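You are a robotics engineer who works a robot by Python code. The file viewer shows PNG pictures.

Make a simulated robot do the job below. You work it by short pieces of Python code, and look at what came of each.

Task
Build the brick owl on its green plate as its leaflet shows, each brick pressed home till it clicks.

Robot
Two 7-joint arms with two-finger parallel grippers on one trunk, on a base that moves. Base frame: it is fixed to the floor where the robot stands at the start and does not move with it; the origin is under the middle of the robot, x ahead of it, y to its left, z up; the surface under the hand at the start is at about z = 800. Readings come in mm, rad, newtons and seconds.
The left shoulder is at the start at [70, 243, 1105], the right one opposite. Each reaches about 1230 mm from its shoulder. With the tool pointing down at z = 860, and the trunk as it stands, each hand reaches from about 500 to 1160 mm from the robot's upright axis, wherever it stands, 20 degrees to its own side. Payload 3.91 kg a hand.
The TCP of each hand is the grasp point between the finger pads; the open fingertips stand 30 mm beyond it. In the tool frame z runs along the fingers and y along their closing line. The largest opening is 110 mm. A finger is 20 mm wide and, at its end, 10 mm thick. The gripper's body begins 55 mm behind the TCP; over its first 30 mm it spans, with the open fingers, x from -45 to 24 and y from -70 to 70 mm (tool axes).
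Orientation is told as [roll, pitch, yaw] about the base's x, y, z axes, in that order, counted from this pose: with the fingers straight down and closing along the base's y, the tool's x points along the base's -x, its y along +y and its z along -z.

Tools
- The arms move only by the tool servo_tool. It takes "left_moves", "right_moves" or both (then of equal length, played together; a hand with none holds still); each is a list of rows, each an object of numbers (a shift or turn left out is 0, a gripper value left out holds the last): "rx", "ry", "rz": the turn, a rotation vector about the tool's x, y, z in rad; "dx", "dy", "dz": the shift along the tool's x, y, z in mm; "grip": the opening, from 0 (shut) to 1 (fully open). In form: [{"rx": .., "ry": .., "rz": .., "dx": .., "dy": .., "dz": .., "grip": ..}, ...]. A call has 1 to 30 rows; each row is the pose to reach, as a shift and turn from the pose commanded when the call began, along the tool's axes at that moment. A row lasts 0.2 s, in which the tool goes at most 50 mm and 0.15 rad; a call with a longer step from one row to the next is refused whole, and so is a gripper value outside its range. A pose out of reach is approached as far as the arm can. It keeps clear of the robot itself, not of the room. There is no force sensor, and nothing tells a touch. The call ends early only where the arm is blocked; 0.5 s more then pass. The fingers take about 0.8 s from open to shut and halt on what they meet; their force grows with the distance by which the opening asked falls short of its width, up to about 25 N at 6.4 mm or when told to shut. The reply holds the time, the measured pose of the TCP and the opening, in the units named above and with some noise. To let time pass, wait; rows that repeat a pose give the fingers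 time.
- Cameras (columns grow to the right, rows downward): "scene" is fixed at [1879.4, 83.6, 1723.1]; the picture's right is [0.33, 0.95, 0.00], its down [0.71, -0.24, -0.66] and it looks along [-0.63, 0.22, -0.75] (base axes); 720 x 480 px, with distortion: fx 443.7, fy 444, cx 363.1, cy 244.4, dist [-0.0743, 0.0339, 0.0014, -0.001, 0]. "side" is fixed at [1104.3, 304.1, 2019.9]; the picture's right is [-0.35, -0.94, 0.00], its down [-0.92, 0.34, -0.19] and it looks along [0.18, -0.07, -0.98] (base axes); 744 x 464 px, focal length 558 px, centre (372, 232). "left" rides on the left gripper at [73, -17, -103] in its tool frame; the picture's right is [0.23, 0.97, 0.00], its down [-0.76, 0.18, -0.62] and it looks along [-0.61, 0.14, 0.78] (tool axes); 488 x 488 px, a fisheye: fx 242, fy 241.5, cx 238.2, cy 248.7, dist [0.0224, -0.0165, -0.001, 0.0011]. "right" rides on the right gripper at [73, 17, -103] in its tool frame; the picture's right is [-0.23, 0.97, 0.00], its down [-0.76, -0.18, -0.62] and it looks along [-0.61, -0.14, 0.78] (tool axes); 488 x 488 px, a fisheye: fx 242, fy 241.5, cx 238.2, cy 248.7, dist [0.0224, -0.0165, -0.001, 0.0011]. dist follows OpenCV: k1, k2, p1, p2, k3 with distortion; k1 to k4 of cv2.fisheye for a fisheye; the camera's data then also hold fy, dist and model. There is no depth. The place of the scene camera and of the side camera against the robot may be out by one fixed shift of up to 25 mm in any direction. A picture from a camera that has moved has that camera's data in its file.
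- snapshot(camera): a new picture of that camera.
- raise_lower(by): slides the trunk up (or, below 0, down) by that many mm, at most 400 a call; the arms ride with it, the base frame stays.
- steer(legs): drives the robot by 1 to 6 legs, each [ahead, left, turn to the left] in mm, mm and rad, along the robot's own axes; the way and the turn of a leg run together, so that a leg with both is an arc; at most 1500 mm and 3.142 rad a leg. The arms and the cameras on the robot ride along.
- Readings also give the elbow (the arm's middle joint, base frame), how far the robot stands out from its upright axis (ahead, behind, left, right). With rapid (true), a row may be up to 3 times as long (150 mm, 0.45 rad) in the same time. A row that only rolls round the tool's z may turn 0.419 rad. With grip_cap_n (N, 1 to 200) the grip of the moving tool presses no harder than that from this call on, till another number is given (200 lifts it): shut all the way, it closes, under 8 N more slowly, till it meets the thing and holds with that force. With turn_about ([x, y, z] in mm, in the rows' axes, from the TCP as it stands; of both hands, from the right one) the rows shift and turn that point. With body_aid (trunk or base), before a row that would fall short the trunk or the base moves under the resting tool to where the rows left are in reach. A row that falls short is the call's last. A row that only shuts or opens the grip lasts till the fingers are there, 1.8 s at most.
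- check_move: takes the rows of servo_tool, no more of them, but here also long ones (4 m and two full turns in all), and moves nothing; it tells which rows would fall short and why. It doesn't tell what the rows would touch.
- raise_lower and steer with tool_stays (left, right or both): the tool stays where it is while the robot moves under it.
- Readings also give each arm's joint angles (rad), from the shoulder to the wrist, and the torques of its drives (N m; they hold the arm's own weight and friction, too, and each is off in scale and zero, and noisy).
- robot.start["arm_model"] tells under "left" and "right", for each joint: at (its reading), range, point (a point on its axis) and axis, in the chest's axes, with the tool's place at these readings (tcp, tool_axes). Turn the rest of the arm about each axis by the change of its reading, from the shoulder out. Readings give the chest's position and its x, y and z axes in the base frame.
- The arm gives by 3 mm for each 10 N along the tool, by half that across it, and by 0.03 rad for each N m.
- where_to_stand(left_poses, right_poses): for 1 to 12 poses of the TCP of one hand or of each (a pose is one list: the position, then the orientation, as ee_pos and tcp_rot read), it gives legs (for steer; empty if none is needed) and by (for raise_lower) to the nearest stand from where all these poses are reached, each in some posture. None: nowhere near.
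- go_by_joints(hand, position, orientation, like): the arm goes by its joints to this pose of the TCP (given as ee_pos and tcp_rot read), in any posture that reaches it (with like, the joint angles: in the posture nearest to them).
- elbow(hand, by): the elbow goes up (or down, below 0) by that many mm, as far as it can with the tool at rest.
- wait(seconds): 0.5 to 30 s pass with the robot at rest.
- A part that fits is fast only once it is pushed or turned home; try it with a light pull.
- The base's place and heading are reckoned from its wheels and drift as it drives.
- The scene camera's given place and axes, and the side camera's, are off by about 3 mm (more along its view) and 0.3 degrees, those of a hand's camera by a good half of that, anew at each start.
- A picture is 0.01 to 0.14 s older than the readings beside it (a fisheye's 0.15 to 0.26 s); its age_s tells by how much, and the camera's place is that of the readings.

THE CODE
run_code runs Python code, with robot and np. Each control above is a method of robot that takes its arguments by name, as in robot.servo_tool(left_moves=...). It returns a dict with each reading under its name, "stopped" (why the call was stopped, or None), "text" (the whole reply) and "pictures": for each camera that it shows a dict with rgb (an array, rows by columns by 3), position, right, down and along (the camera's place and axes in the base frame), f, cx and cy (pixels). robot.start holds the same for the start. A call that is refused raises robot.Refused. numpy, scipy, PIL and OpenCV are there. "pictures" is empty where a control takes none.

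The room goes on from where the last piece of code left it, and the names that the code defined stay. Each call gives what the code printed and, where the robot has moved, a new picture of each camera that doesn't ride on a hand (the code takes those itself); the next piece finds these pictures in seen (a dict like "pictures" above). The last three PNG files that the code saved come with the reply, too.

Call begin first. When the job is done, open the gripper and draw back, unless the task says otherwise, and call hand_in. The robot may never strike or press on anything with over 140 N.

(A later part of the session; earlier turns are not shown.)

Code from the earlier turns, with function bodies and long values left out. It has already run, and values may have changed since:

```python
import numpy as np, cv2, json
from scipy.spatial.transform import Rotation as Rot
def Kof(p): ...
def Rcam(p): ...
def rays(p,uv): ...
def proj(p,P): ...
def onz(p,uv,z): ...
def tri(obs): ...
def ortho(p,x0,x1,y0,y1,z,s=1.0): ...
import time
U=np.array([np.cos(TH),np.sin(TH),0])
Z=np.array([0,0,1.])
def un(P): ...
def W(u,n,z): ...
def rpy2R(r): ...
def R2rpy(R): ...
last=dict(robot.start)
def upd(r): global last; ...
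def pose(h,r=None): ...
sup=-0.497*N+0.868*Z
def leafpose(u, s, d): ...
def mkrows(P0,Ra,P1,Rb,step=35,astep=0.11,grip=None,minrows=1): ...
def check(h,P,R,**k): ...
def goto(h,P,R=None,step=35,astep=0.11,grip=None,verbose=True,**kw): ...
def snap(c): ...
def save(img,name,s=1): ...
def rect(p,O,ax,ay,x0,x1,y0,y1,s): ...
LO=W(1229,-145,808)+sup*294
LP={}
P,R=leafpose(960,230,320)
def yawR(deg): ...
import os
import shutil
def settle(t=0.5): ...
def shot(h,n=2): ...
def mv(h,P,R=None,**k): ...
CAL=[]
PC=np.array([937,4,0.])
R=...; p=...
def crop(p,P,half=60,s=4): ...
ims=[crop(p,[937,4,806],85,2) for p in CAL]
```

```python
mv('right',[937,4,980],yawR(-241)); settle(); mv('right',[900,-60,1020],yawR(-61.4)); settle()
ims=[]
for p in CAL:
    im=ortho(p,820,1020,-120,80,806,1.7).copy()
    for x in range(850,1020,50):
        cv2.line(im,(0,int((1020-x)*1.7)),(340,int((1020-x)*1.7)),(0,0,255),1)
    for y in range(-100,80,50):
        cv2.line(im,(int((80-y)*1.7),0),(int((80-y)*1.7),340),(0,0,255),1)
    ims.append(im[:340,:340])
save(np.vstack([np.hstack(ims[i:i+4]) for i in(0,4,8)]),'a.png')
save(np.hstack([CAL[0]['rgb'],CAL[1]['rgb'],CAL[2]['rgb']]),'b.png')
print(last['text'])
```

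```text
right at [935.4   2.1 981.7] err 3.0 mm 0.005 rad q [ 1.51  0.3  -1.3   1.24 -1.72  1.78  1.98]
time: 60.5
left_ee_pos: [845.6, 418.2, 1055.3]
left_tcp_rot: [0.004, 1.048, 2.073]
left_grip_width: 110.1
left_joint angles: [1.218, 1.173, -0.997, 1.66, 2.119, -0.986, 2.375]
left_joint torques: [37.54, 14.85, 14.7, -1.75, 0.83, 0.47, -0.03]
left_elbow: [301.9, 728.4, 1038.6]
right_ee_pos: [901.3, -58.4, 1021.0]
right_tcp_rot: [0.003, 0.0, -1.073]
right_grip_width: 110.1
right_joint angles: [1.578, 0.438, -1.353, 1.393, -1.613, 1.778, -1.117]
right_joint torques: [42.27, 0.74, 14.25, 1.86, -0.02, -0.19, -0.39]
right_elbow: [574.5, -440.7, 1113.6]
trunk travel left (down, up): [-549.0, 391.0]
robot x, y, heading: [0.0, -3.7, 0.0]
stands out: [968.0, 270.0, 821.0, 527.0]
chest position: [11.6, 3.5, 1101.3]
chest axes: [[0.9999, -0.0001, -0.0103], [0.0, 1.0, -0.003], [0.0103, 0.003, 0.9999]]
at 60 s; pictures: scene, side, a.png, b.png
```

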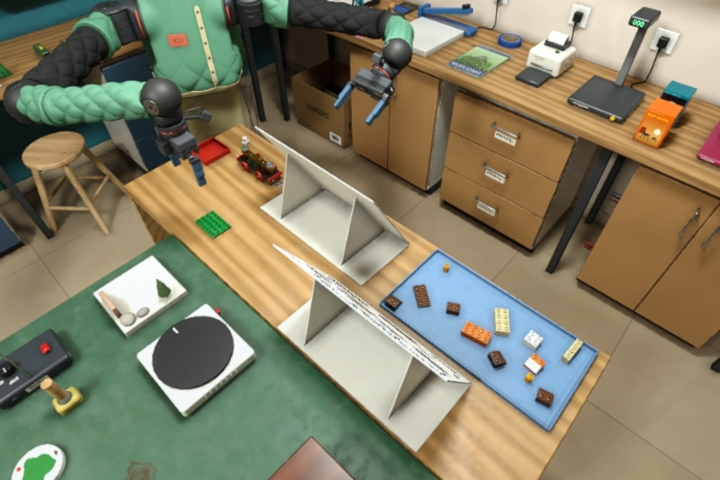

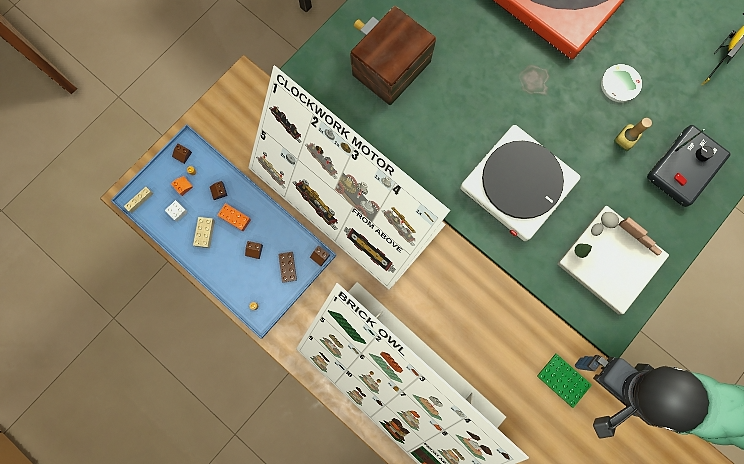

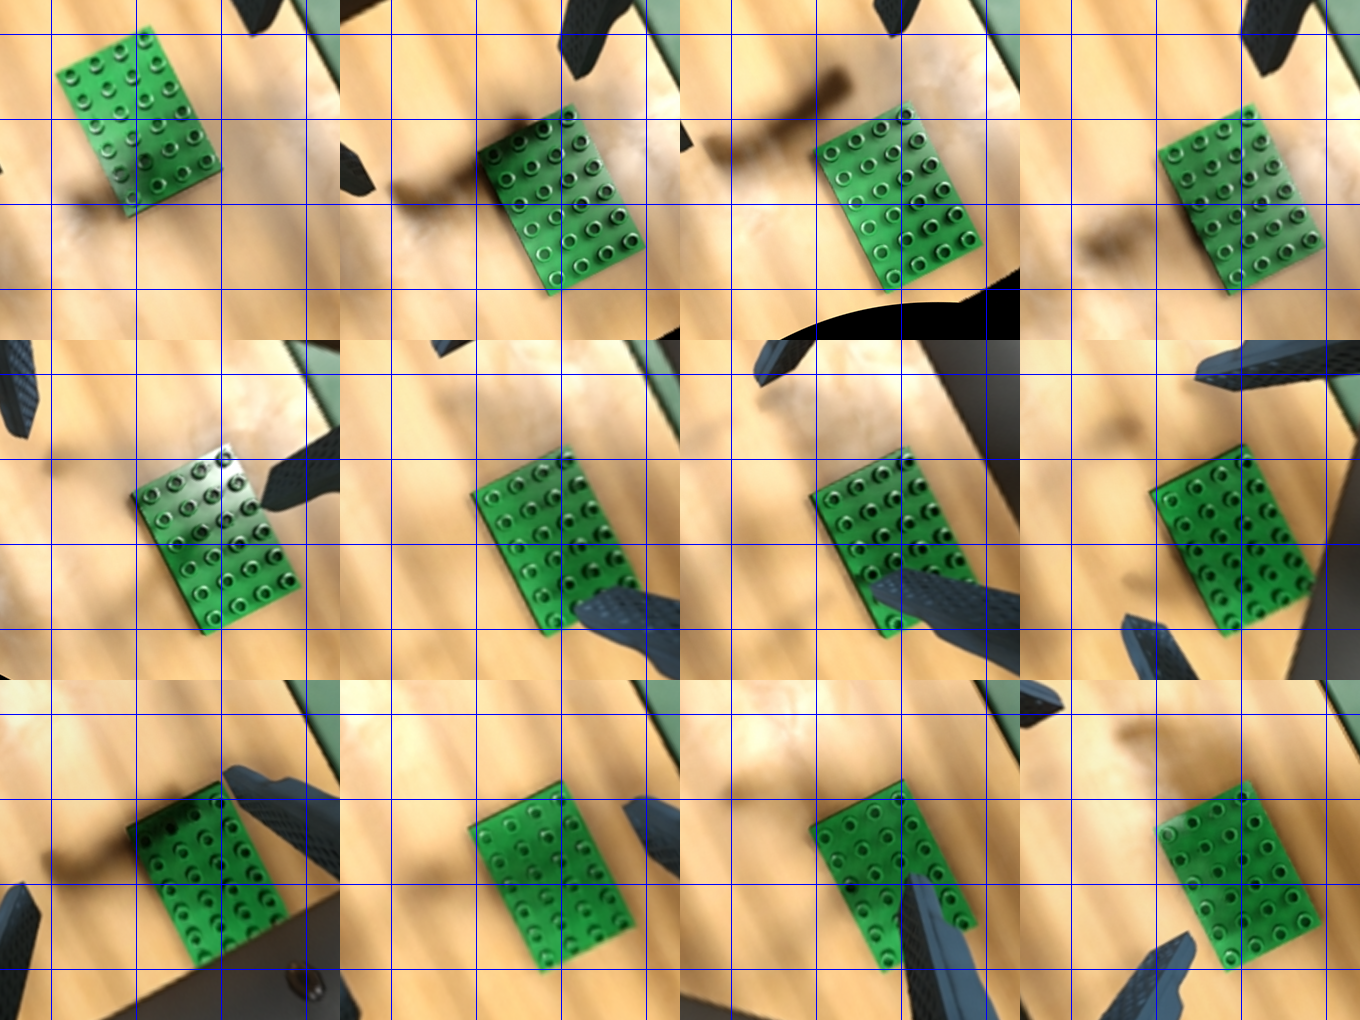

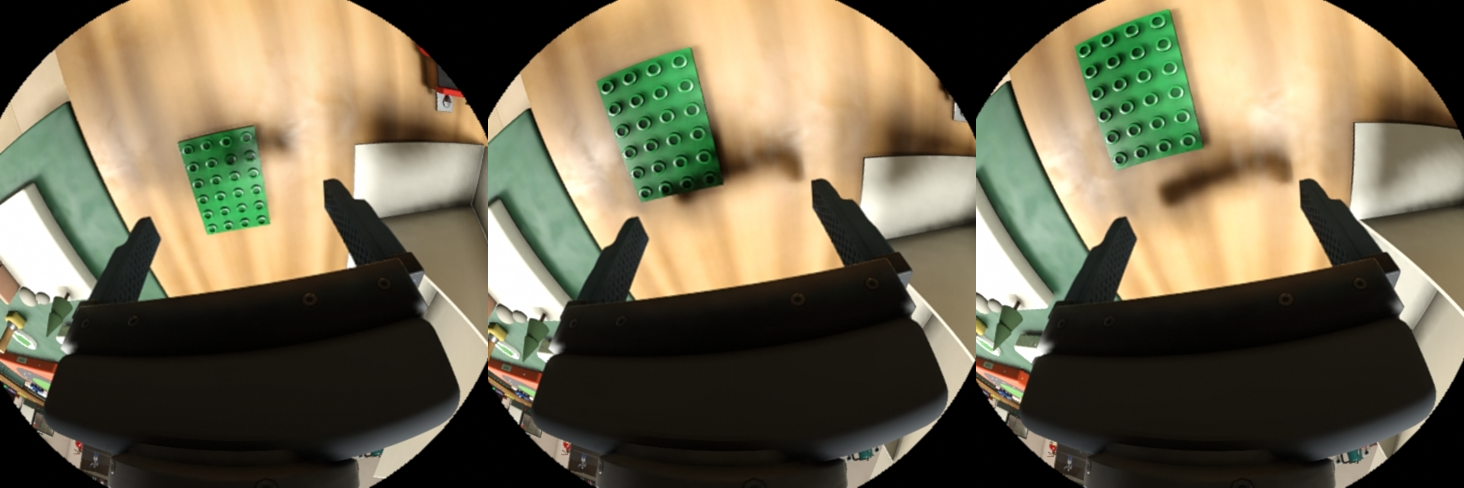

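```python
src=r'''
from scipy.spatial import ConvexHull
from scipy.ndimage import map_coordinates, gaussian_filter1d
G=dict(p=16.0,h=19.2,hp=6.4,gap=0.1,sr=4.7,sh=3.6,hr=3.0,lip=3.4,rr=7.8)
def hull(V):
    E=ConvexHull(V).equations
    return np.unique(np.round(E,6),axis=0)
def cylV(c,r,z0,z1,n=14):
    a=np.arange(n)*2*np.pi/n
    ring=np.c_[c[0]+r*np.cos(a),c[1]+r*np.sin(a)]
    return np.r_[np.c_[ring,np.full(n,z0)],np.c_[ring,np.full(n,z1)]]
def boxV(x0,x1,y0,y1,z0,z1): return np.array([[x,y,z] for x in(x0,x1) for y in(y0,y1) for z in(z0,z1)],float)
def seg(a,b,ds=1.5,m=1.5):
    a=np.array(a,float);b=np.array(b,float);L=np.linalg.norm(b-a);t=(b-a)/L
    n=max(1,int((L-2*m)/ds)+1); s=np.linspace(m,L-m,n) if n>1 else np.array([L/2])
    return a+s[:,None]*t,np.tile(t,(n,1))
def circ(c,r,z,n):
    a=np.arange(n)*2*np.pi/n
    return np.c_[c[0]+r*np.cos(a),c[1]+r*np.sin(a),np.full(n,z)],np.c_[-np.sin(a),np.cos(a),np.zeros(n)]
class Geo:
    # origin: middle of the underside. slopes: stud row at +x, low lip at -x
    def __init__(s,kind,g=None):
        g=g or G; p=g['p']; s.kind=kind; e=[]; s.cyl=None
        nx,ny,h={'base':(6,4,g.get('hb',g['hp'])),'b24':(4,2,g['h']),'b22':(2,2,g['h']),'b14':(4,1,g['h']),'p24':(4,2,g['hp']),'slope':(2,2,g['h']),'round':(1,1,g['h'])}[kind]
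        a=nx*p/2-g['gap']; b=ny*p/2-g['gap']; s.h=h; s.a=a; s.b=b
        st=[((i-(nx-1)/2)*p,(j-(ny-1)/2)*p) for i in range(nx) for j in range(ny)]
        if kind=='round':
            s.solids=[hull(cylV((0,0),g['rr'],0,h,24))]; s.cyl=(g['rr'],0,h)
            e+=[circ((0,0),g['rr'],0,32)+('bot',),circ((0,0),g['rr'],h,32)+('top',)]
        else:
            prof=[(-a,0),(a,0),(a,h),(-a,h)]
            if kind=='slope':
                prof=[(-a,0),(a,0),(a,h),(g.get('sx',0),h),(-a,g['lip'])]; st=[q for q in st if q[0]>0]
            s.solids=[hull(np.array([[x,y,z] for x,z in prof for y in(-b,b)]))]
            for i,(x,z) in enumerate(prof):
                x2,z2=prof[(i+1)%len(prof)]
                e.append(seg((x,-b,z),(x,b,z))+('bot' if z==0 else 'top',))
                for y in(-b,b): e.append(seg((x,y,z),(x2,y,z2))+('bot' if z==z2==0 else ('vert' if x==x2 else 'top'),))
        s.studs=np.array(st)
        for c in st:
            s.solids.append(hull(cylV(c,g['sr'],h-0.1,h+g['sh'])))
            e+=[circ(c,g['sr'],h+g['sh'],14)+('stud',),circ(c,g['hr'],h+g['sh'],10)+('hole',)]
        s.P=np.vstack([x[0] for x in e]); s.T=np.vstack([x[1] for x in e]); s.tag=np.concatenate([[x[2]]*len(x[0]) for x in e])
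    def edges(s,C):
        if s.cyl is None: return s.P,s.T,s.tag
        r,z0,z1=s.cyl; d=np.hypot(C[0],C[1]); a0=np.arctan2(C[1],C[0]); da=np.arccos(min(1,r/d))
        P=[s.P];T=[s.T];tg=[s.tag]
        for a in(a0+da,a0-da):
            q,t=seg((r*np.cos(a),r*np.sin(a),z0),(r*np.cos(a),r*np.sin(a),z1),1.0,1.0); P.append(q);T.append(t);tg.append(['vert']*len(q))
        return np.vstack(P),np.vstack(T),np.concatenate(tg)
GEO={}
def geo(k):
    if k not in GEO: GEO[k]=Geo(k)
    return GEO[k]
def T4(R,t):
    M=np.eye(4);M[:3,:3]=R;M[:3,3]=t;return M
def Tz(x,y,z,deg): return T4(Rot.from_euler('z',deg,degrees=True).as_matrix(),[x,y,z])
def Tv(v): return T4(Rot.from_rotvec(v[3:6]).as_matrix(),v[:3])
def ap(M,P): return np.asarray(P,float)@M[:3,:3].T+M[:3,3]
inv=np.linalg.inv
def desc(M):
    e=Rot.from_matrix(M[:3,:3]).as_euler('xyz',degrees=True)
    return '[%.2f %.2f %.2f] rpy[%.2f %.2f %.2f]'%(*M[:3,3],*e)
def blocked(P,C,solids,shrink=0.06):
    out=np.zeros(len(P),bool); D=C-P
    for E in solids:
        num=-(P@E[:,:3].T+E[:,3]+shrink); den=D@E[:,:3].T
        with np.errstate(divide='ignore',invalid='ignore'): t=num/den
        t0=np.maximum(np.where(den<0,t,-np.inf).max(1),0); t1=np.minimum(np.where(den>0,t,np.inf).min(1),1)
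        out|=(t0<t1)&~((den==0)&(num<0)).any(1)
    return out
def gripsolids(gw,m=1.2):
    w=gw/2; S=[]
    for sg in(-1,1):
        S.append(hull(np.r_[boxV(-10-m,10+m,sg*(w-m*0.8),sg*(w+10+m),0,30+m),boxV(-10-m,10+m,sg*(w-m*0.8),sg*(w+18),-60,5)]))
    S.append(hull(boxV(-45,26,-75,75,-90,-53)))
    return S
def pj(p,Pc):
    K=Kof(p)
    if p.get('model')=='fisheye':
        r=np.hypot(Pc[:,0],Pc[:,1]); t=np.arctan2(r,Pc[:,2]); k=p['dist']
        s=t*(1+k[0]*t**2+k[1]*t**4+k[2]*t**6+k[3]*t**8)/np.maximum(r,1e-9)
        return np.c_[Pc[:,0]*s*K[0,0]+K[0,2],Pc[:,1]*s*K[1,1]+K[1,2]]+p.get('duv',DUV)
    return cv2.projectPoints(Pc,np.zeros(3),np.zeros(3),K,np.array(p.get('dist',np.zeros(5)),float))[0][:,0]
DUV=np.zeros(2)
def camT(p): return T4(Rcam(p),p['position'])
def toolT(p): return T4(p['tR'],p['tP'])
def vis_edges(p,items,occ,tags):
    # items: [(geo, T cam<-part)], occ: [(solids, T cam<-frame)]
    out=[]
    for i,(g,M) in enumerate(items):
        P,T,tg=g.edges(inv(M)[:3,3]); k=np.isin(tg,tags); P,T,tg=P[k],T[k],tg[k]
        Pc=ap(M,P); ok=np.ones(len(P),bool)
        for S,M2 in [(g2.solids,M2) for g2,M2 in items]+list(occ):
            Mi=inv(M2); idx=np.where(ok)[0]
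            if len(idx): ok[idx]&=~blocked(ap(Mi,Pc[idx]),Mi[:3,3],S)
        P,T,tg,Pc=P[ok],T[ok],tg[ok],Pc[ok]
        uv=pj(p,Pc); t=pj(p,ap(M,P+0.3*T))-uv; ln=np.linalg.norm(t,axis=1); t/=np.maximum(ln,1e-9)[:,None]
        H,Wd=p['rgb'].shape[:2]
        ok=(ln>0.04)&(uv[:,0]>5)&(uv[:,1]>5)&(uv[:,0]<Wd-6)&(uv[:,1]<H-6)
        if p.get('model')=='fisheye': ok&=np.hypot(uv[:,0]-p['cx'],uv[:,1]-p['cy'])<262
        out.append(dict(P=P[ok],T=T[ok],tag=tg[ok],uv=uv[ok],n=np.c_[-t[:,1],t[:,0]][ok]))
    return out
def search(p,uv,n,L,sig,thr=3.0):
    if len(uv)==0: return np.zeros(0),np.zeros(0)
    s=np.arange(-L-2,L+2.01,0.25); t=np.c_[n[:,1],-n[:,0]]
    prof=0
    for o in(-0.8,0,0.8):
        Q=(uv[:,None,:]+s[None,:,None]*n[:,None,:]+o*t[:,None,:]).astype(np.float32)
        prof=prof+cv2.remap(p['rgb'].astype(np.float32),Q[...,0],Q[...,1],cv2.INTER_CUBIC)/3
    g=np.linalg.norm(gaussian_filter1d(prof,2.0,axis=1,order=1)*4,axis=2)
    pk=np.zeros(g.shape,bool); pk[:,1:-1]=(g[:,1:-1]>g[:,:-2])&(g[:,1:-1]>=g[:,2:]); pk&=(np.abs(s)<=L)[None,:]
    sc_=np.where(pk,g*np.exp(-s**2/(2*sig**2))[None,:],0); j=np.clip(sc_.argmax(1),1,len(s)-2); i=np.arange(len(uv))
    a,b,c=g[i,j-1],g[i,j],g[i,j+1]; d=s[j]+0.25*np.clip(0.5*(a-c)/np.minimum(a-2*b+c,-1e-6),-1,1)
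    w=np.where((sc_.max(1)>0)&(b>thr),np.minimum(b/20,1),0)
    return d,w
MAIN=('top','bot','vert')
def fit(views,x0,scene,prior=None,sched=((6,4),(4,2.5),(2.5,1.5),(2,1),(1.5,1)),tags=MAIN,use=None):
    # scene(x,vi)->(items,occ)
    x=np.array(x0,float)
    for L,sig in sched:
        obs=[]
        for vi,p in enumerate(views):
            items,occ=scene(x,vi); E=vis_edges(p,items,occ,tags)
            for ii,e in enumerate(E):
                d,w=search(p,e['uv'],e['n'],L,sig); e['d']=d; e['w']=w
                if use is not None: w=w*use(vi,ii,e)
                k=w>0
                if k.any(): obs.append((vi,ii,e['P'][k],(e['uv']+d[:,None]*e['n'])[k],e['n'][k],w[k]))
        def res(x,raw=False):
            sc={}; r=[]
            for vi,ii,P,q,n,w in obs:
                if vi not in sc: sc[vi]=scene(x,vi)[0]
                r.append(((pj(views[vi],ap(sc[vi][ii][1],P))-q)*n).sum(1))
            return np.concatenate(r)
        w0=np.concatenate([o[5] for o in obs]); c=max(0.35,L*0.2)
        for it in range(6):
            r=res(x); 
            if it in(0,3): J=np.array([(res(x+1e-4*np.eye(len(x))[k])-r)/1e-4 for k in range(len(x))]).T
            w=w0/(1+(r/c)**2)/0.7**2
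            A=J.T@(J*w[:,None]); b=J.T@(r*w)
            if prior is not None:
                pw=1/np.array(prior,float)**2; A=A+np.diag(pw); b=b+pw*(x-np.array(x0,float))
            x=x-np.linalg.solve(A+1e-9*np.eye(len(x)),b)
    r=res(x)
    return x,dict(n=len(r),med=float(np.median(np.abs(r))),inl=float((np.abs(r)<0.6).mean()),sd=np.sqrt(np.diag(inv(A+1e-9*np.eye(len(x))))),obs=obs,r=r)
def draw(p,items,occ,center=None,half=None,size=600,tags=MAIN+('stud',),gamma=1.0,dots=True):
    E=vis_edges(p,items,occ,tags); uv=np.vstack([e['uv'] for e in E])
    if center is None: center=(uv.min(0)+uv.max(0))/2
    if half is None: half=(uv.max(0)-uv.min(0)).max()/2+10
    s=size/(2*half); M=np.array([[s,0,size/2-center[0]*s],[0,s,size/2-center[1]*s]])
    im=cv2.warpAffine(p['rgb'].astype(np.float32),M,(size,size),flags=cv2.INTER_CUBIC)
    im=(255*(np.clip(im,0,255)/255)**gamma).astype(np.uint8).copy()
    cols=[(255,0,255),(0,255,255),(255,255,0),(0,80,255),(255,0,0),(0,255,0)]
    if dots:
      for i,e in enumerate(E):
        for q in e['uv']:
            q=q*s+M[:,2]; cv2.circle(im,(int(q[0]*16),int(q[1]*16)),18,cols[i%6],-1,cv2.LINE_AA,4)
    return im
def grid(ims,n):
    ims=list(ims)
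    while len(ims)%n: ims.append(np.zeros_like(ims[0]))
    return np.vstack([np.hstack(ims[i:i+n]) for i in range(0,len(ims),n)])
'''
open('vis.py','w').write(src); exec(src)
Tp0=Tz(903,-50,800,26.5)
res_=[];ims=[]
for i,p in enumerate(CAL[1:]):
    Ci=inv(camT(p)); occ=[(gripsolids(p['gw']),Ci@toolT(p))]
    scn=lambda x,vi:([(geo('base'),Ci@Tp0@Tv([x[0],x[1],x[2],0,0,x[3]]))],occ)
    x,inf=fit([p],np.zeros(4),scn,prior=[10,10,10,.2],sched=((9,6),(6,4),(4,2.5),(2.5,1.5),(2,1)))
    M=Tp0@Tv([x[0],x[1],x[2],0,0,x[3]])
    M2=toolT(p)@inv(toolT(p))@M
    print(i,desc(M),inf['n'],'%.2f %.2f'%(inf['med'],inf['inl']), 'cam-tool',p['position']-p['tP']-p['tR']@np.array([73,17,-103]))
    ims.append(draw(p,*scn(x,0),size=500))
save(grid([ims[i] for i in(0,1,3,5,7,10)],3),'a.png')
```

```text
0 [902.76 -50.05 799.47] rpy[0.00 0.00 26.92] 274 0.25 0.82 cam-tool [-0.34 -1.53  0.95]
1 [904.33 -48.04 799.78] rpy[0.00 0.00 26.96] 274 0.18 0.86 cam-tool [0.96 1.32 0.34]
2 [903.47 -50.49 798.52] rpy[0.00 0.00 26.99] 274 0.22 0.82 cam-tool [ 1.21 -1.55 -1.17]
3 [903.21 -47.93 798.80] rpy[0.00 0.00 27.03] 268 0.19 0.95 cam-tool [-0.28  2.05 -0.77]
4 [902.66 -48.79 797.73] rpy[0.00 0.00 27.04] 287 0.14 0.84 cam-tool [ 1.51 -0.95 -0.28]
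5 [901.69 -48.67 797.65] rpy[0.00 0.00 27.05] 278 0.30 0.74 cam-tool [-0.55 -0.97  1.44]
6 [901.21 -47.68 798.02] rpy[0.00 0.00 26.73] 261 0.17 0.92 cam-tool [ 0.25 -1.08 -0.04]
7 [897.58 -50.86 784.52] rpy[0.00 0.00 26.91] 177 0.17 0.77 cam-tool [-1.52  0.87 -1.06]
8 [902.52 -45.56 796.63] rpy[0.00 0.00 26.89] 253 0.09 0.97 cam-tool [ 0.08 -0.03  0.04]
9 [903.54 -45.29 798.03] rpy[0.00 0.00 27.08] 287 0.09 0.99 cam-tool [-0.57  1.35  0.03]
10 [904.39 -47.42 798.55] rpy[0.00 0.00 26.98] 271 0.17 0.96 cam-tool [-0.34 -0.92  0.11]
at 60 s; pictures: a.png
```

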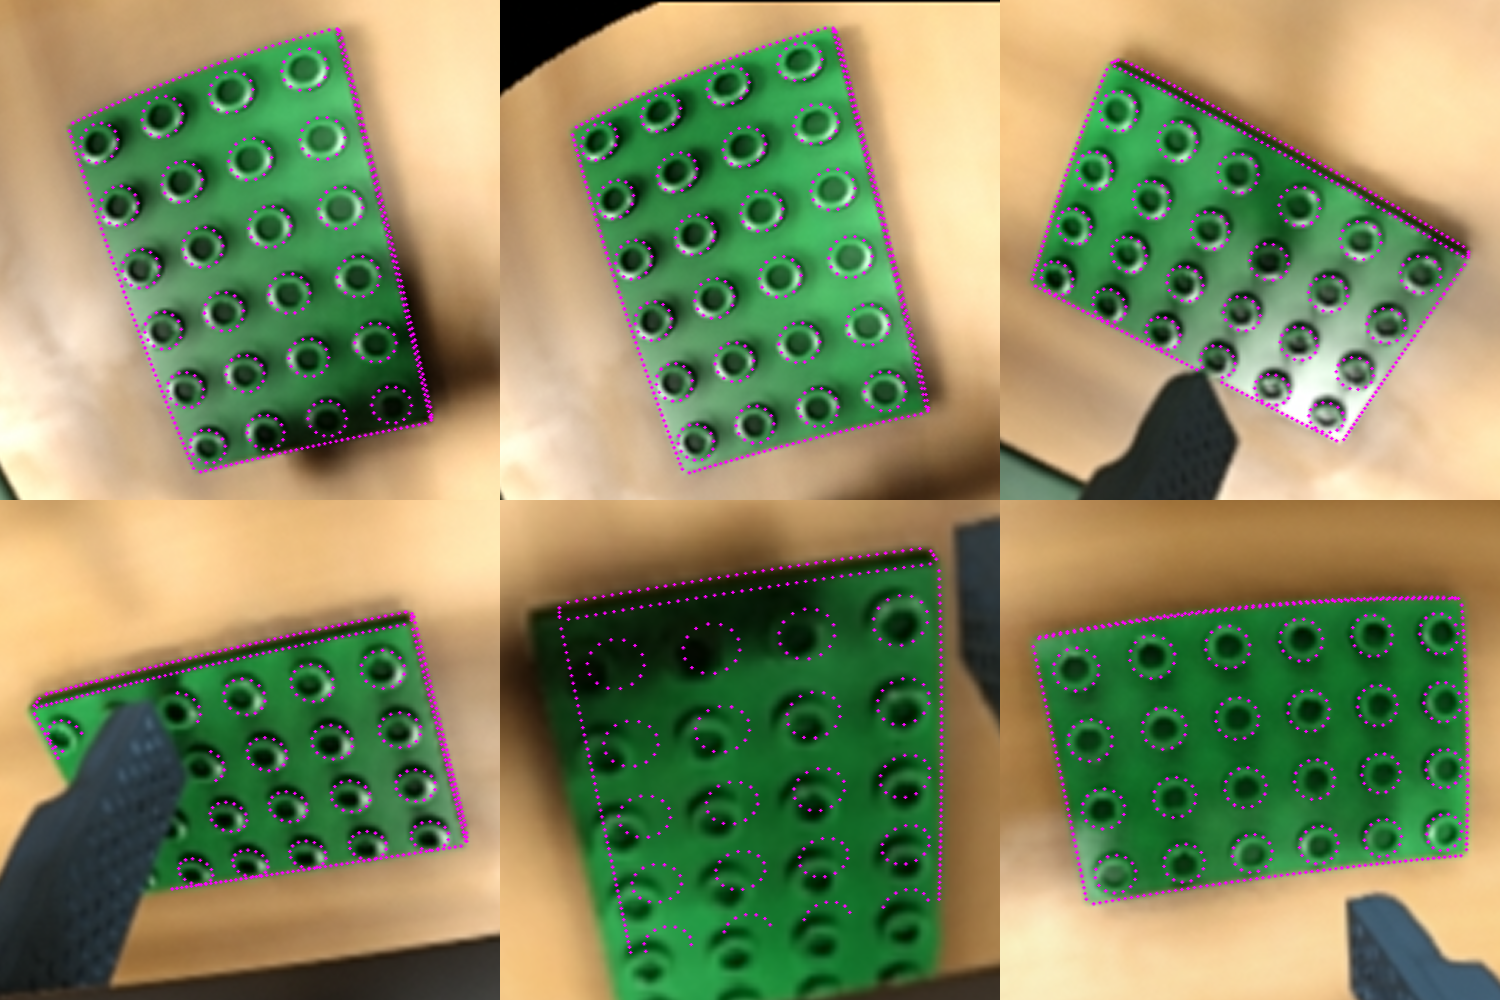

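```python
def nomHE(p):
    return inv(toolT(p))@camT(p)
Rs=Rot.from_matrix([nomHE(p)[:3,:3] for p in CAL]).mean().as_matrix()
HE0={'right':T4(Rs,[73,17,-103])}
print(np.round(Rs,4).tolist(), np.mean([nomHE(p)[:3,3] for p in CAL],0))
V=CAL[1:]
Tp0=Tz(903,-48,798.3,27.0)
out={}
for mode in('cam','tool'):
    base=[camT(p) if mode=='cam' else toolT(p)@HE0['right'] for p in V]
    occs=[[(gripsolids(p['gw']),inv(HE0['right']))] for p in V]
    def scn(x,vi):
        d=x[10+6*vi:16+6*vi]
        C=base[vi]@Tv(x[4:10]); C=T4(Rot.from_rotvec(d[3:]).as_matrix()@C[:3,:3],C[:3,3]+d[:3])
        return [(geo('base'),inv(C)@Tp0@Tv([x[0],x[1],x[2],0,0,x[3]]))],occs[vi]
    t0=time.time()
    x,inf=fit(V,np.zeros(10+6*len(V)),scn,prior=[10,10,10,.2,2,2,2,.005,.005,.005]+[1,1,1,.001,.001,.001]*len(V),sched=((6,4),(4,2.5),(2.5,1.5),(2,1),(1.5,1)))
    d=x[10:].reshape(-1,6)
    print(mode,time.time()-t0,np.round(x[:10],4).tolist(),inf['med'],inf['inl']); print(np.c_[d[:,:3],d[:,3:]*1000]); print('rms',d[:,:3].std(0))
    out[mode]=x
save(grid([draw(V[i],*scn(x,i),size=700,gamma=0.7) for i in(0,3,5,7)],2),'a.png')
```

```text
[[-0.227, -0.7617, -0.6069], [0.9739, -0.1772, -0.1418], [0.0004, -0.6233, 0.782]] [  72.71   16.94 -102.87]
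cam 5.435893774032593 [0.374, 0.3755, 0.5278, 0.0004, 0.8742, -0.9855, -0.6845, -0.0053, 0.0041, 0.0012] 0.16046098263257055 0.8946459412780656
[[ 1.    1.02 -0.56  0.19 -0.14  0.33]
 [-0.51 -0.84 -0.58 -0.15  0.26  0.06]
 [ 0.19  1.21  0.15  0.15 -0.07  0.12]
 [-0.71 -1.12 -0.02 -0.11  0.24 -0.03]
 [-1.07  0.37 -0.19  0.01  0.02 -0.25]
 [ 0.09 -0.11 -0.18  0.06 -0.15 -0.1 ]
 [ 0.11  0.73 -0.05  0.05  0.13  0.51]
 [ 0.67 -1.2   0.53 -0.22 -0.09  0.05]
 [-0.08 -0.11  0.96 -0.13  0.27  0.11]
 [ 0.1  -0.62  0.1  -0.08  0.03 -0.59]
 [ 0.22  0.65 -0.16  0.17 -0.17 -0.15]]
rms [0.56 0.82 0.42]
tool 5.074370861053467 [0.2431, 0.5288, 0.6447, -0.001, 0.8666, -0.6525, -0.4786, -0.0052, 0.0032, 0.0022] 0.15623417604998782 0.8928447977877636
[[ 0.18 -0.35  0.44 -0.1  -0.05  0.25]
 [ 0.19  0.27 -0.13  0.04  0.1  -0.06]
 [ 0.73 -0.43 -0.84 -0.15 -0.08 -0.03]
 [-1.44  1.27 -0.77  0.38  0.3  -0.27]
 [ 0.53 -0.01 -0.33 -0.02 -0.28 -0.  ]
 [-0.24 -0.64  0.95 -0.21 -0.1  -0.14]
 [ 0.69 -0.09 -0.02 -0.1  -0.12  0.39]
 [-0.55 -0.15 -0.35  0.02  0.02 -0.18]
 [ 0.23  0.29  0.89 -0.02  0.18  0.03]
 [-0.33  0.21  0.23  0.1   0.11 -0.22]
 [ 0.01 -0.38 -0.07  0.05 -0.18  0.24]]
rms [0.6  0.5  0.56]
at 60 s; pictures: a.png
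```

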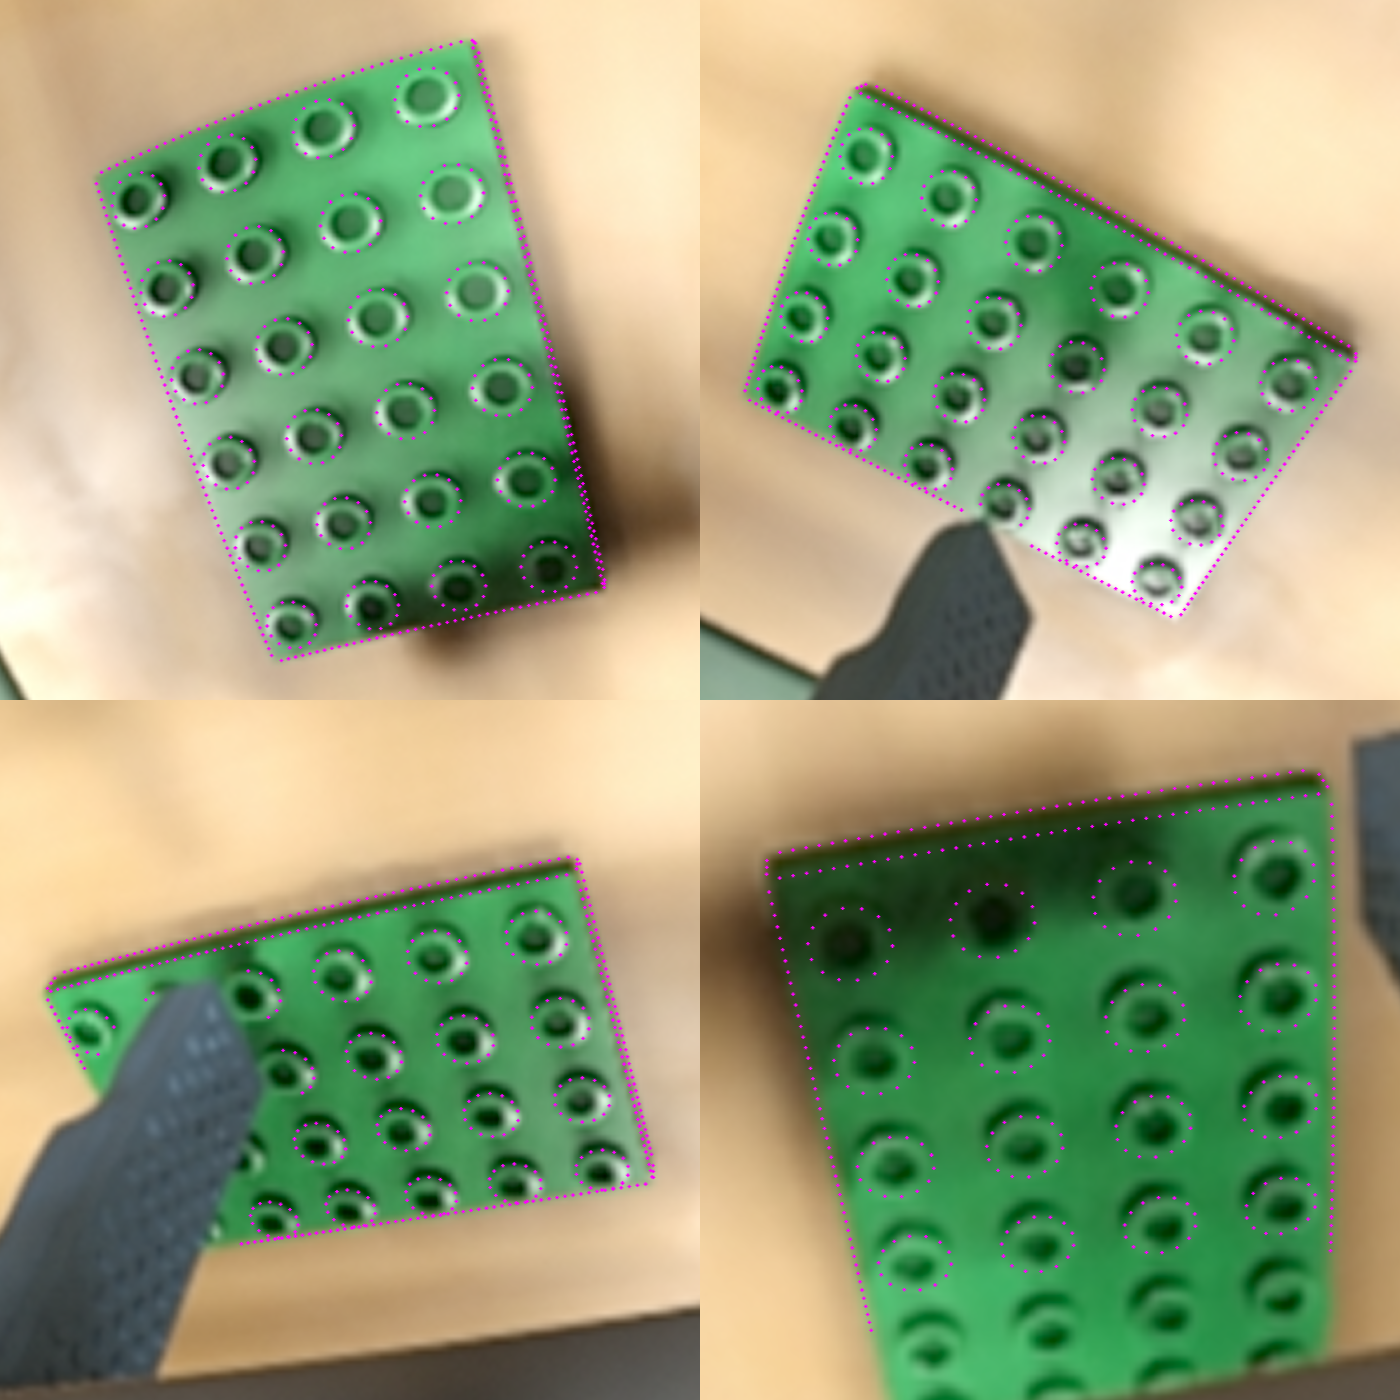

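```python
CMD={}
def measT(h,r=None):
    P,R=pose(h,r); return T4(R,P)
def sync(h):
    settle(); CMD[h]=measT(h)
def diff(A,B):
    return B[:3,3]-A[:3,3], Rot.from_matrix(B[:3,:3]@A[:3,:3].T).as_rotvec()
def move(h,T,step=30,astep=0.11,grip=None,hold=0,warn=5,**kw):
    while True:
        C=CMD[h]; rows=mkrows(C[:3,3],C[:3,:3],T[:3,3],T[:3,:3],step,astep,grip)
        rows=rows+[rows[-1]]*hold
        part=rows[:30]
        r=upd(robot.servo_tool(**{h+'_moves':part},**kw)); e=part[-1]
        CMD[h]=C@Tv([e['dx'],e['dy'],e['dz'],e['rx'],e['ry'],e['rz']])
        if r['stopped']:
            print(r['text']); sync(h); raise RuntimeError('stopped '+str(r['stopped']))
        if len(rows)<=30: break
    dp,dr=diff(CMD[h],measT(h))
    if np.linalg.norm(dp)>warn or np.linalg.norm(dr)>0.03: print('WARN',h,'off cmd by',dp,dr,'q',r[h+'_joint angles'])
    return r
def chk(h,Ts):
    C=CMD[h]; rows=[]; prev=C
    n=max(1,30//len(Ts))
    for T in Ts:
        rv=Rot.from_matrix(prev[:3,:3].T@T[:3,:3]).as_rotvec()
        for i in range(1,min(n,8)+1):
            f=i/min(n,8); M=T4(prev[:3,:3]@Rot.from_rotvec(rv*f).as_matrix(),prev[:3,3]*(1-f)+T[:3,3]*f); D=inv(C)@M
            rows.append(dict(zip(('dx','dy','dz','rx','ry','rz'),map(float,np.r_[D[:3,3],Rot.from_matrix(D[:3,:3]).as_rotvec()]))))
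        prev=T
    return robot.check_move(**{h+'_moves':rows})['text']
def TT(x,y,z,yaw,tilt=0,roll=0):
    # tilt>0: fingers swing away from the camera's side (camera goes down)
    return T4(yawR(yaw)@Rot.from_euler('y',-tilt,degrees=True).as_matrix()@Rot.from_euler('x',roll,degrees=True).as_matrix(),[x,y,z])
_shot=shot
def shot(h,n=2):
    p=_shot(h,n); p['cmd']=CMD[h].copy(); return p
T=TT(903,-48,960,-20)
r=upd(robot.go_by_joints(hand='right',position=list(T[:3,3]),orientation=list(R2rpy(T[:3,:3])),like=last['right_joint angles'])); CMD['right']=T
settle(); print(diff(CMD['right'],measT('right')),last['right_joint angles'])
CAL2=[]
for a in [(903,-48,900,-20,0,0),(903,-48,870,-20,0,0),(880,-45,865,-10,30,0),(870,-60,860,20,40,0),(903,-48,900,0,-15,0),(903,-48,900,0,0,20),(903,-48,900,0,0,-20),(903,-20,870,-63,30,0),(903,-48,870,-63,0,0),(903,-48,860,-63,0,0),(903,-48,850,-63,0,0),(903,-48,870,-63,0,0),(903,-48,860,-153,0,0),(903,-48,950,-63,0,0)]:
    T=TT(*a); t=chk('right',[T])
    if 'every row' not in t: print(a,t); continue
    move('right',T); p=shot('right'); CAL2.append(p)
    dp,dr=diff(CMD['right'],measT('right')); print(a,dp,dr*1000)
save(grid([crop(p,[903,-48,806],100,1) for p in CAL2],5),'a.png',1.4)
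```

```text
(array([0.6, 0.3, 1. ]), array([-0.,  0., -0.])) [1.557, 0.433, -1.442, 1.396, -1.611, 1.684, -1.831]
(903, -48, 900, -20, 0, 0) [-1.4  0.2 -1.2] [-0.94  0.34 -1.93]
(903, -48, 870, -20, 0, 0) [-0.4 -0.6 -0.4] [-0.94  0.34 -1.93]
(880, -45, 865, -10, 30, 0) [-0.4 -0.9  0.6] [-0.58  1.72  3.03]
(870, -60, 860, 20, 40, 0) [-1.3 -0.3  0.3] [ 1.78  1.85 -1.14]
(903, -48, 900, 0, -15, 0) [ 1.1  1.5 -1.3] [-0.   2.2  2. ]
(903, -48, 900, 0, 0, 20) [-0.5  0.5 -1.2] [2.06 3.   2.  ]
(903, -48, 900, 0, 0, -20) [-2.2 -1.3 -0.2] [ 1.94 -1.    3.  ]
(903, -20, 870, -63, 30, 0) [0.  0.9 1.5] [-3.71  1.99  1.55]
(903, -48, 870, -63, 0, 0) [ 0.8  0.3 -0.4] [-3.1  -2.71  4.56]
(903, -48, 860, -63, 0, 0) [ 0.4 -0.7 -0.6] [-3.1  -2.71  4.56]
(903, -48, 850, -63, 0, 0) [ 0.7  1.7 -1. ] [-3.1  -2.71  4.56]
(903, -48, 870, -63, 0, 0) [-0.8  1.1 -0.8] [-3.1  -2.71  4.56]
(903, -48, 860, -153, 0, 0) [-1.   1.   0.8] [-0.45  0.89 -0.65]
(903, -48, 950, -63, 0, 0) [ 0.8 -0.2  0.9] [-2.71  3.11  1.56]
at 95 s; pictures: scene, side, a.png
```

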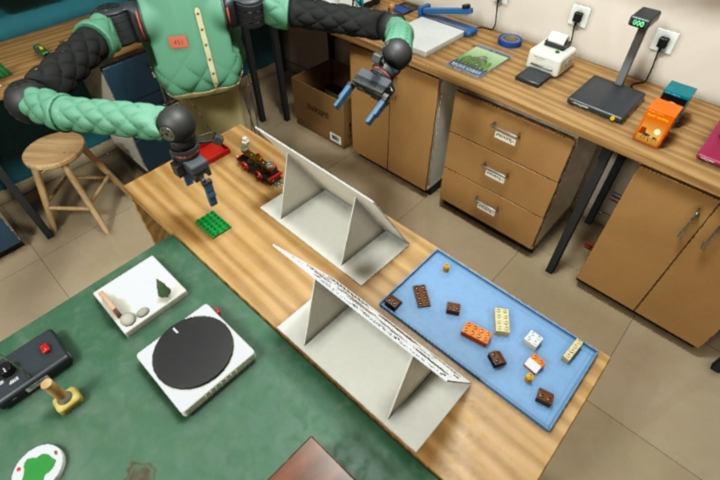

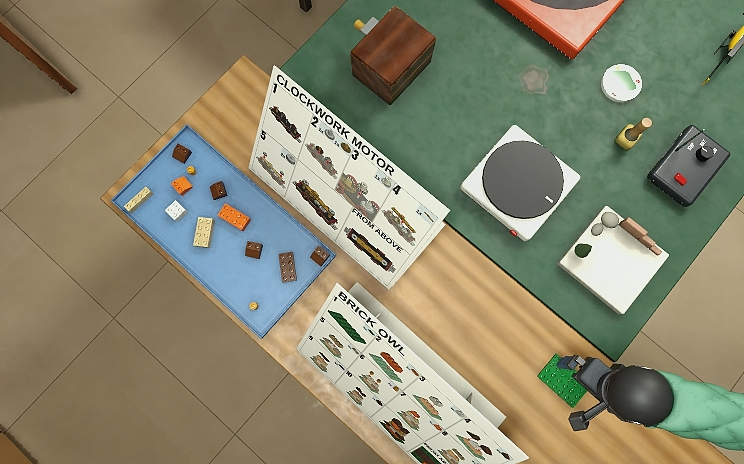

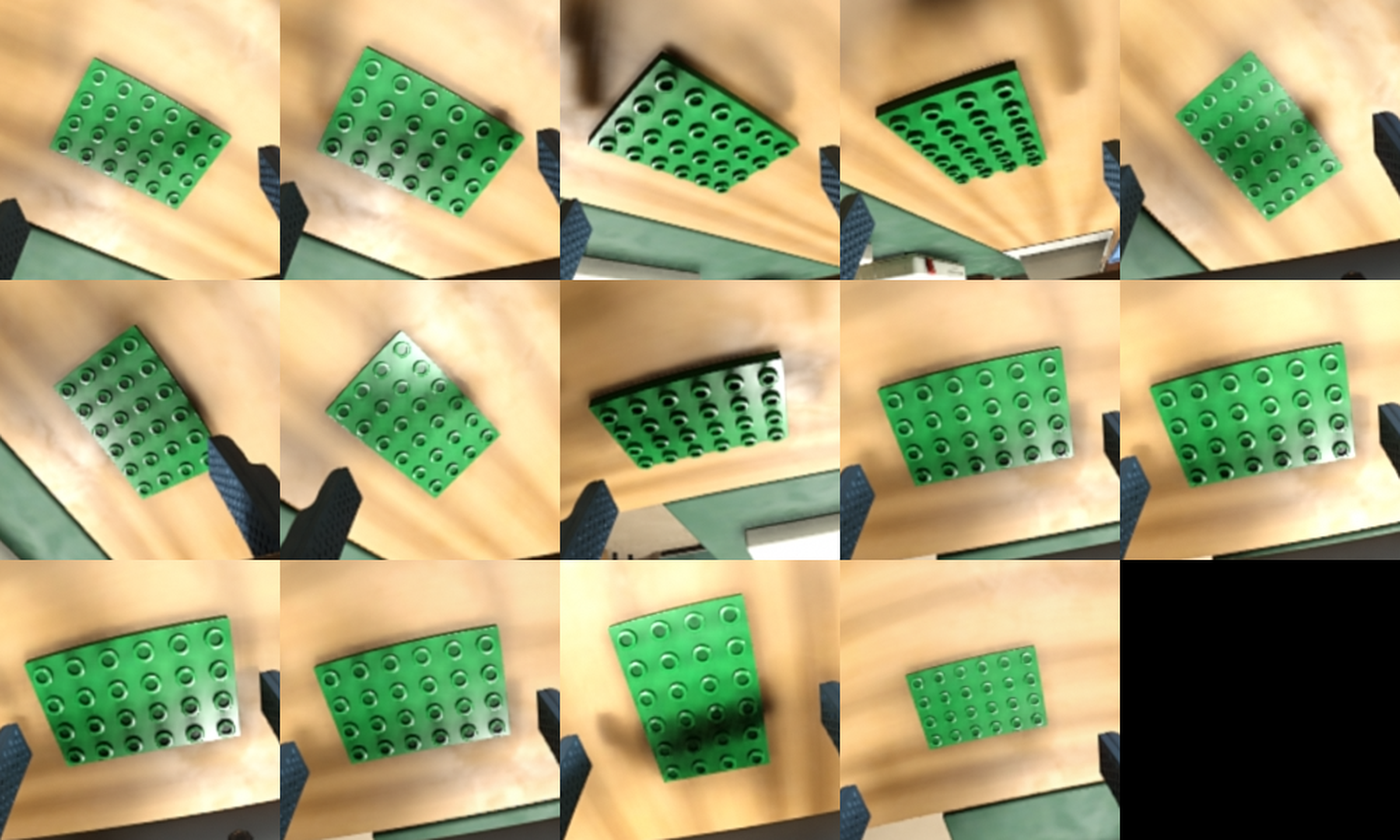

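```python
V=CAL2+CAL[1:]
Tp0=Tz(903.3,-47.6,799,27.0)
def basepose(p,mode):
    if mode=='cmd' and 'cmd' in p: return p['cmd']@HE0['right']
    A=camT(p); B=toolT(p)@HE0['right']
    return T4(Rot.from_matrix([A[:3,:3],B[:3,:3]]).mean().as_matrix(),(A[:3,3]+B[:3,3])/2)
def calib(V,mode,x0=None,tags=MAIN,sched=((4,2.5),(2.5,1.5),(2,1),(1.5,1))):
    base=[basepose(p,mode) for p in V]
    occs=[[(gripsolids(p['gw']),inv(HE0['right']))] for p in V]
    def scn(x,vi):
        d=x[10+6*vi:16+6*vi]
        C=base[vi]@Tv(x[4:10]); 
        Tl=C@inv(HE0['right']); Tl=T4(Rot.from_rotvec(d[3:]).as_matrix()@Tl[:3,:3],Tl[:3,3]+d[:3]); C=Tl@HE0['right']
        return [(geo('base'),inv(C)@Tp0@Tv([x[0],x[1],x[2],0,0,x[3]]))],occs[vi]
    x,inf=fit(V,np.zeros(10+6*len(V)),scn,prior=[10,10,10,.2,3,3,3,.008,.008,.008]+[.5,.5,.5,.002,.002,.002]*len(V),sched=sched,tags=tags)
    return x,inf,scn
for hb in(4.8,5.6,6.4):
    G['hb']=hb; GEO.clear()
    x,inf,scn=calib(CAL2,'cmd')
    print(hb,np.round(x[:10],4).tolist(),inf['med'],inf['inl'],np.mean(np.minimum(inf['r']**2,.5))); d=x[10:].reshape(-1,6); print('rms',d.std(0)*[1,1,1,1e3,1e3,1e3])
print(np.c_[d[:,:3],d[:,3:]*1000])
save(grid([draw(CAL2[i],*scn(x,i),size=750,gamma=0.7) for i in(2,3,7,10)],2),'a.png')
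```

```text
4.8 [0.6942, 0.1928, 2.3414, 0.0012, 1.3375, -0.4448, -0.2916, -0.007, 0.0033, -0.0019] 0.1944934350345511 0.8568323825047541 0.11516179602813954
rms [0.55 0.49 0.39 0.79 0.81 0.51]
5.6 [0.6554, 0.1872, 1.4836, 0.0006, 1.3162, -0.6483, -0.46, -0.0077, 0.0031, -0.0012] 0.1398447576457087 0.9060803474484256 0.08244223878493917
rms [0.55 0.48 0.42 0.77 0.81 0.62]
6.4 [0.6832, 0.1206, 1.0113, 0.0014, 1.3372, -0.3429, -0.8547, -0.0074, 0.0033, -0.0017] 0.14974007799130928 0.9110751818916734 0.0845792652074558
rms [0.56 0.46 0.47 0.65 0.84 0.72]
[[-1.19  0.05 -0.51  0.53  1.87 -0.93]
 [-0.88 -0.87 -0.29 -1.16  0.59 -1.89]
 [-0.13 -0.95  0.47 -1.07  1.11  0.73]
 [-0.49  0.18  0.07  0.56  0.35 -0.15]
 [ 0.7   0.3  -0.73  0.61 -0.89 -0.26]
 [ 0.09  0.37 -0.15  0.64 -0.23  0.25]
 [ 0.01 -0.03  0.24 -0.42  0.55 -0.1 ]
 [ 0.66 -0.39  1.15 -1.24 -0.48  0.29]
 [ 0.86  0.35  0.05 -0.04 -1.55  0.56]
 [ 0.11 -0.05 -0.   -0.39 -0.23  0.51]
 [ 0.42  0.54 -0.33  0.19 -0.19  0.85]
 [-0.14  0.24 -0.4  -0.33 -0.54  0.61]
 [ 0.03  0.53 -0.12  0.49  0.4   0.15]
 [-0.05 -0.26  0.54 -0.09  0.61 -0.53]]
at 95 s; pictures: a.png
```

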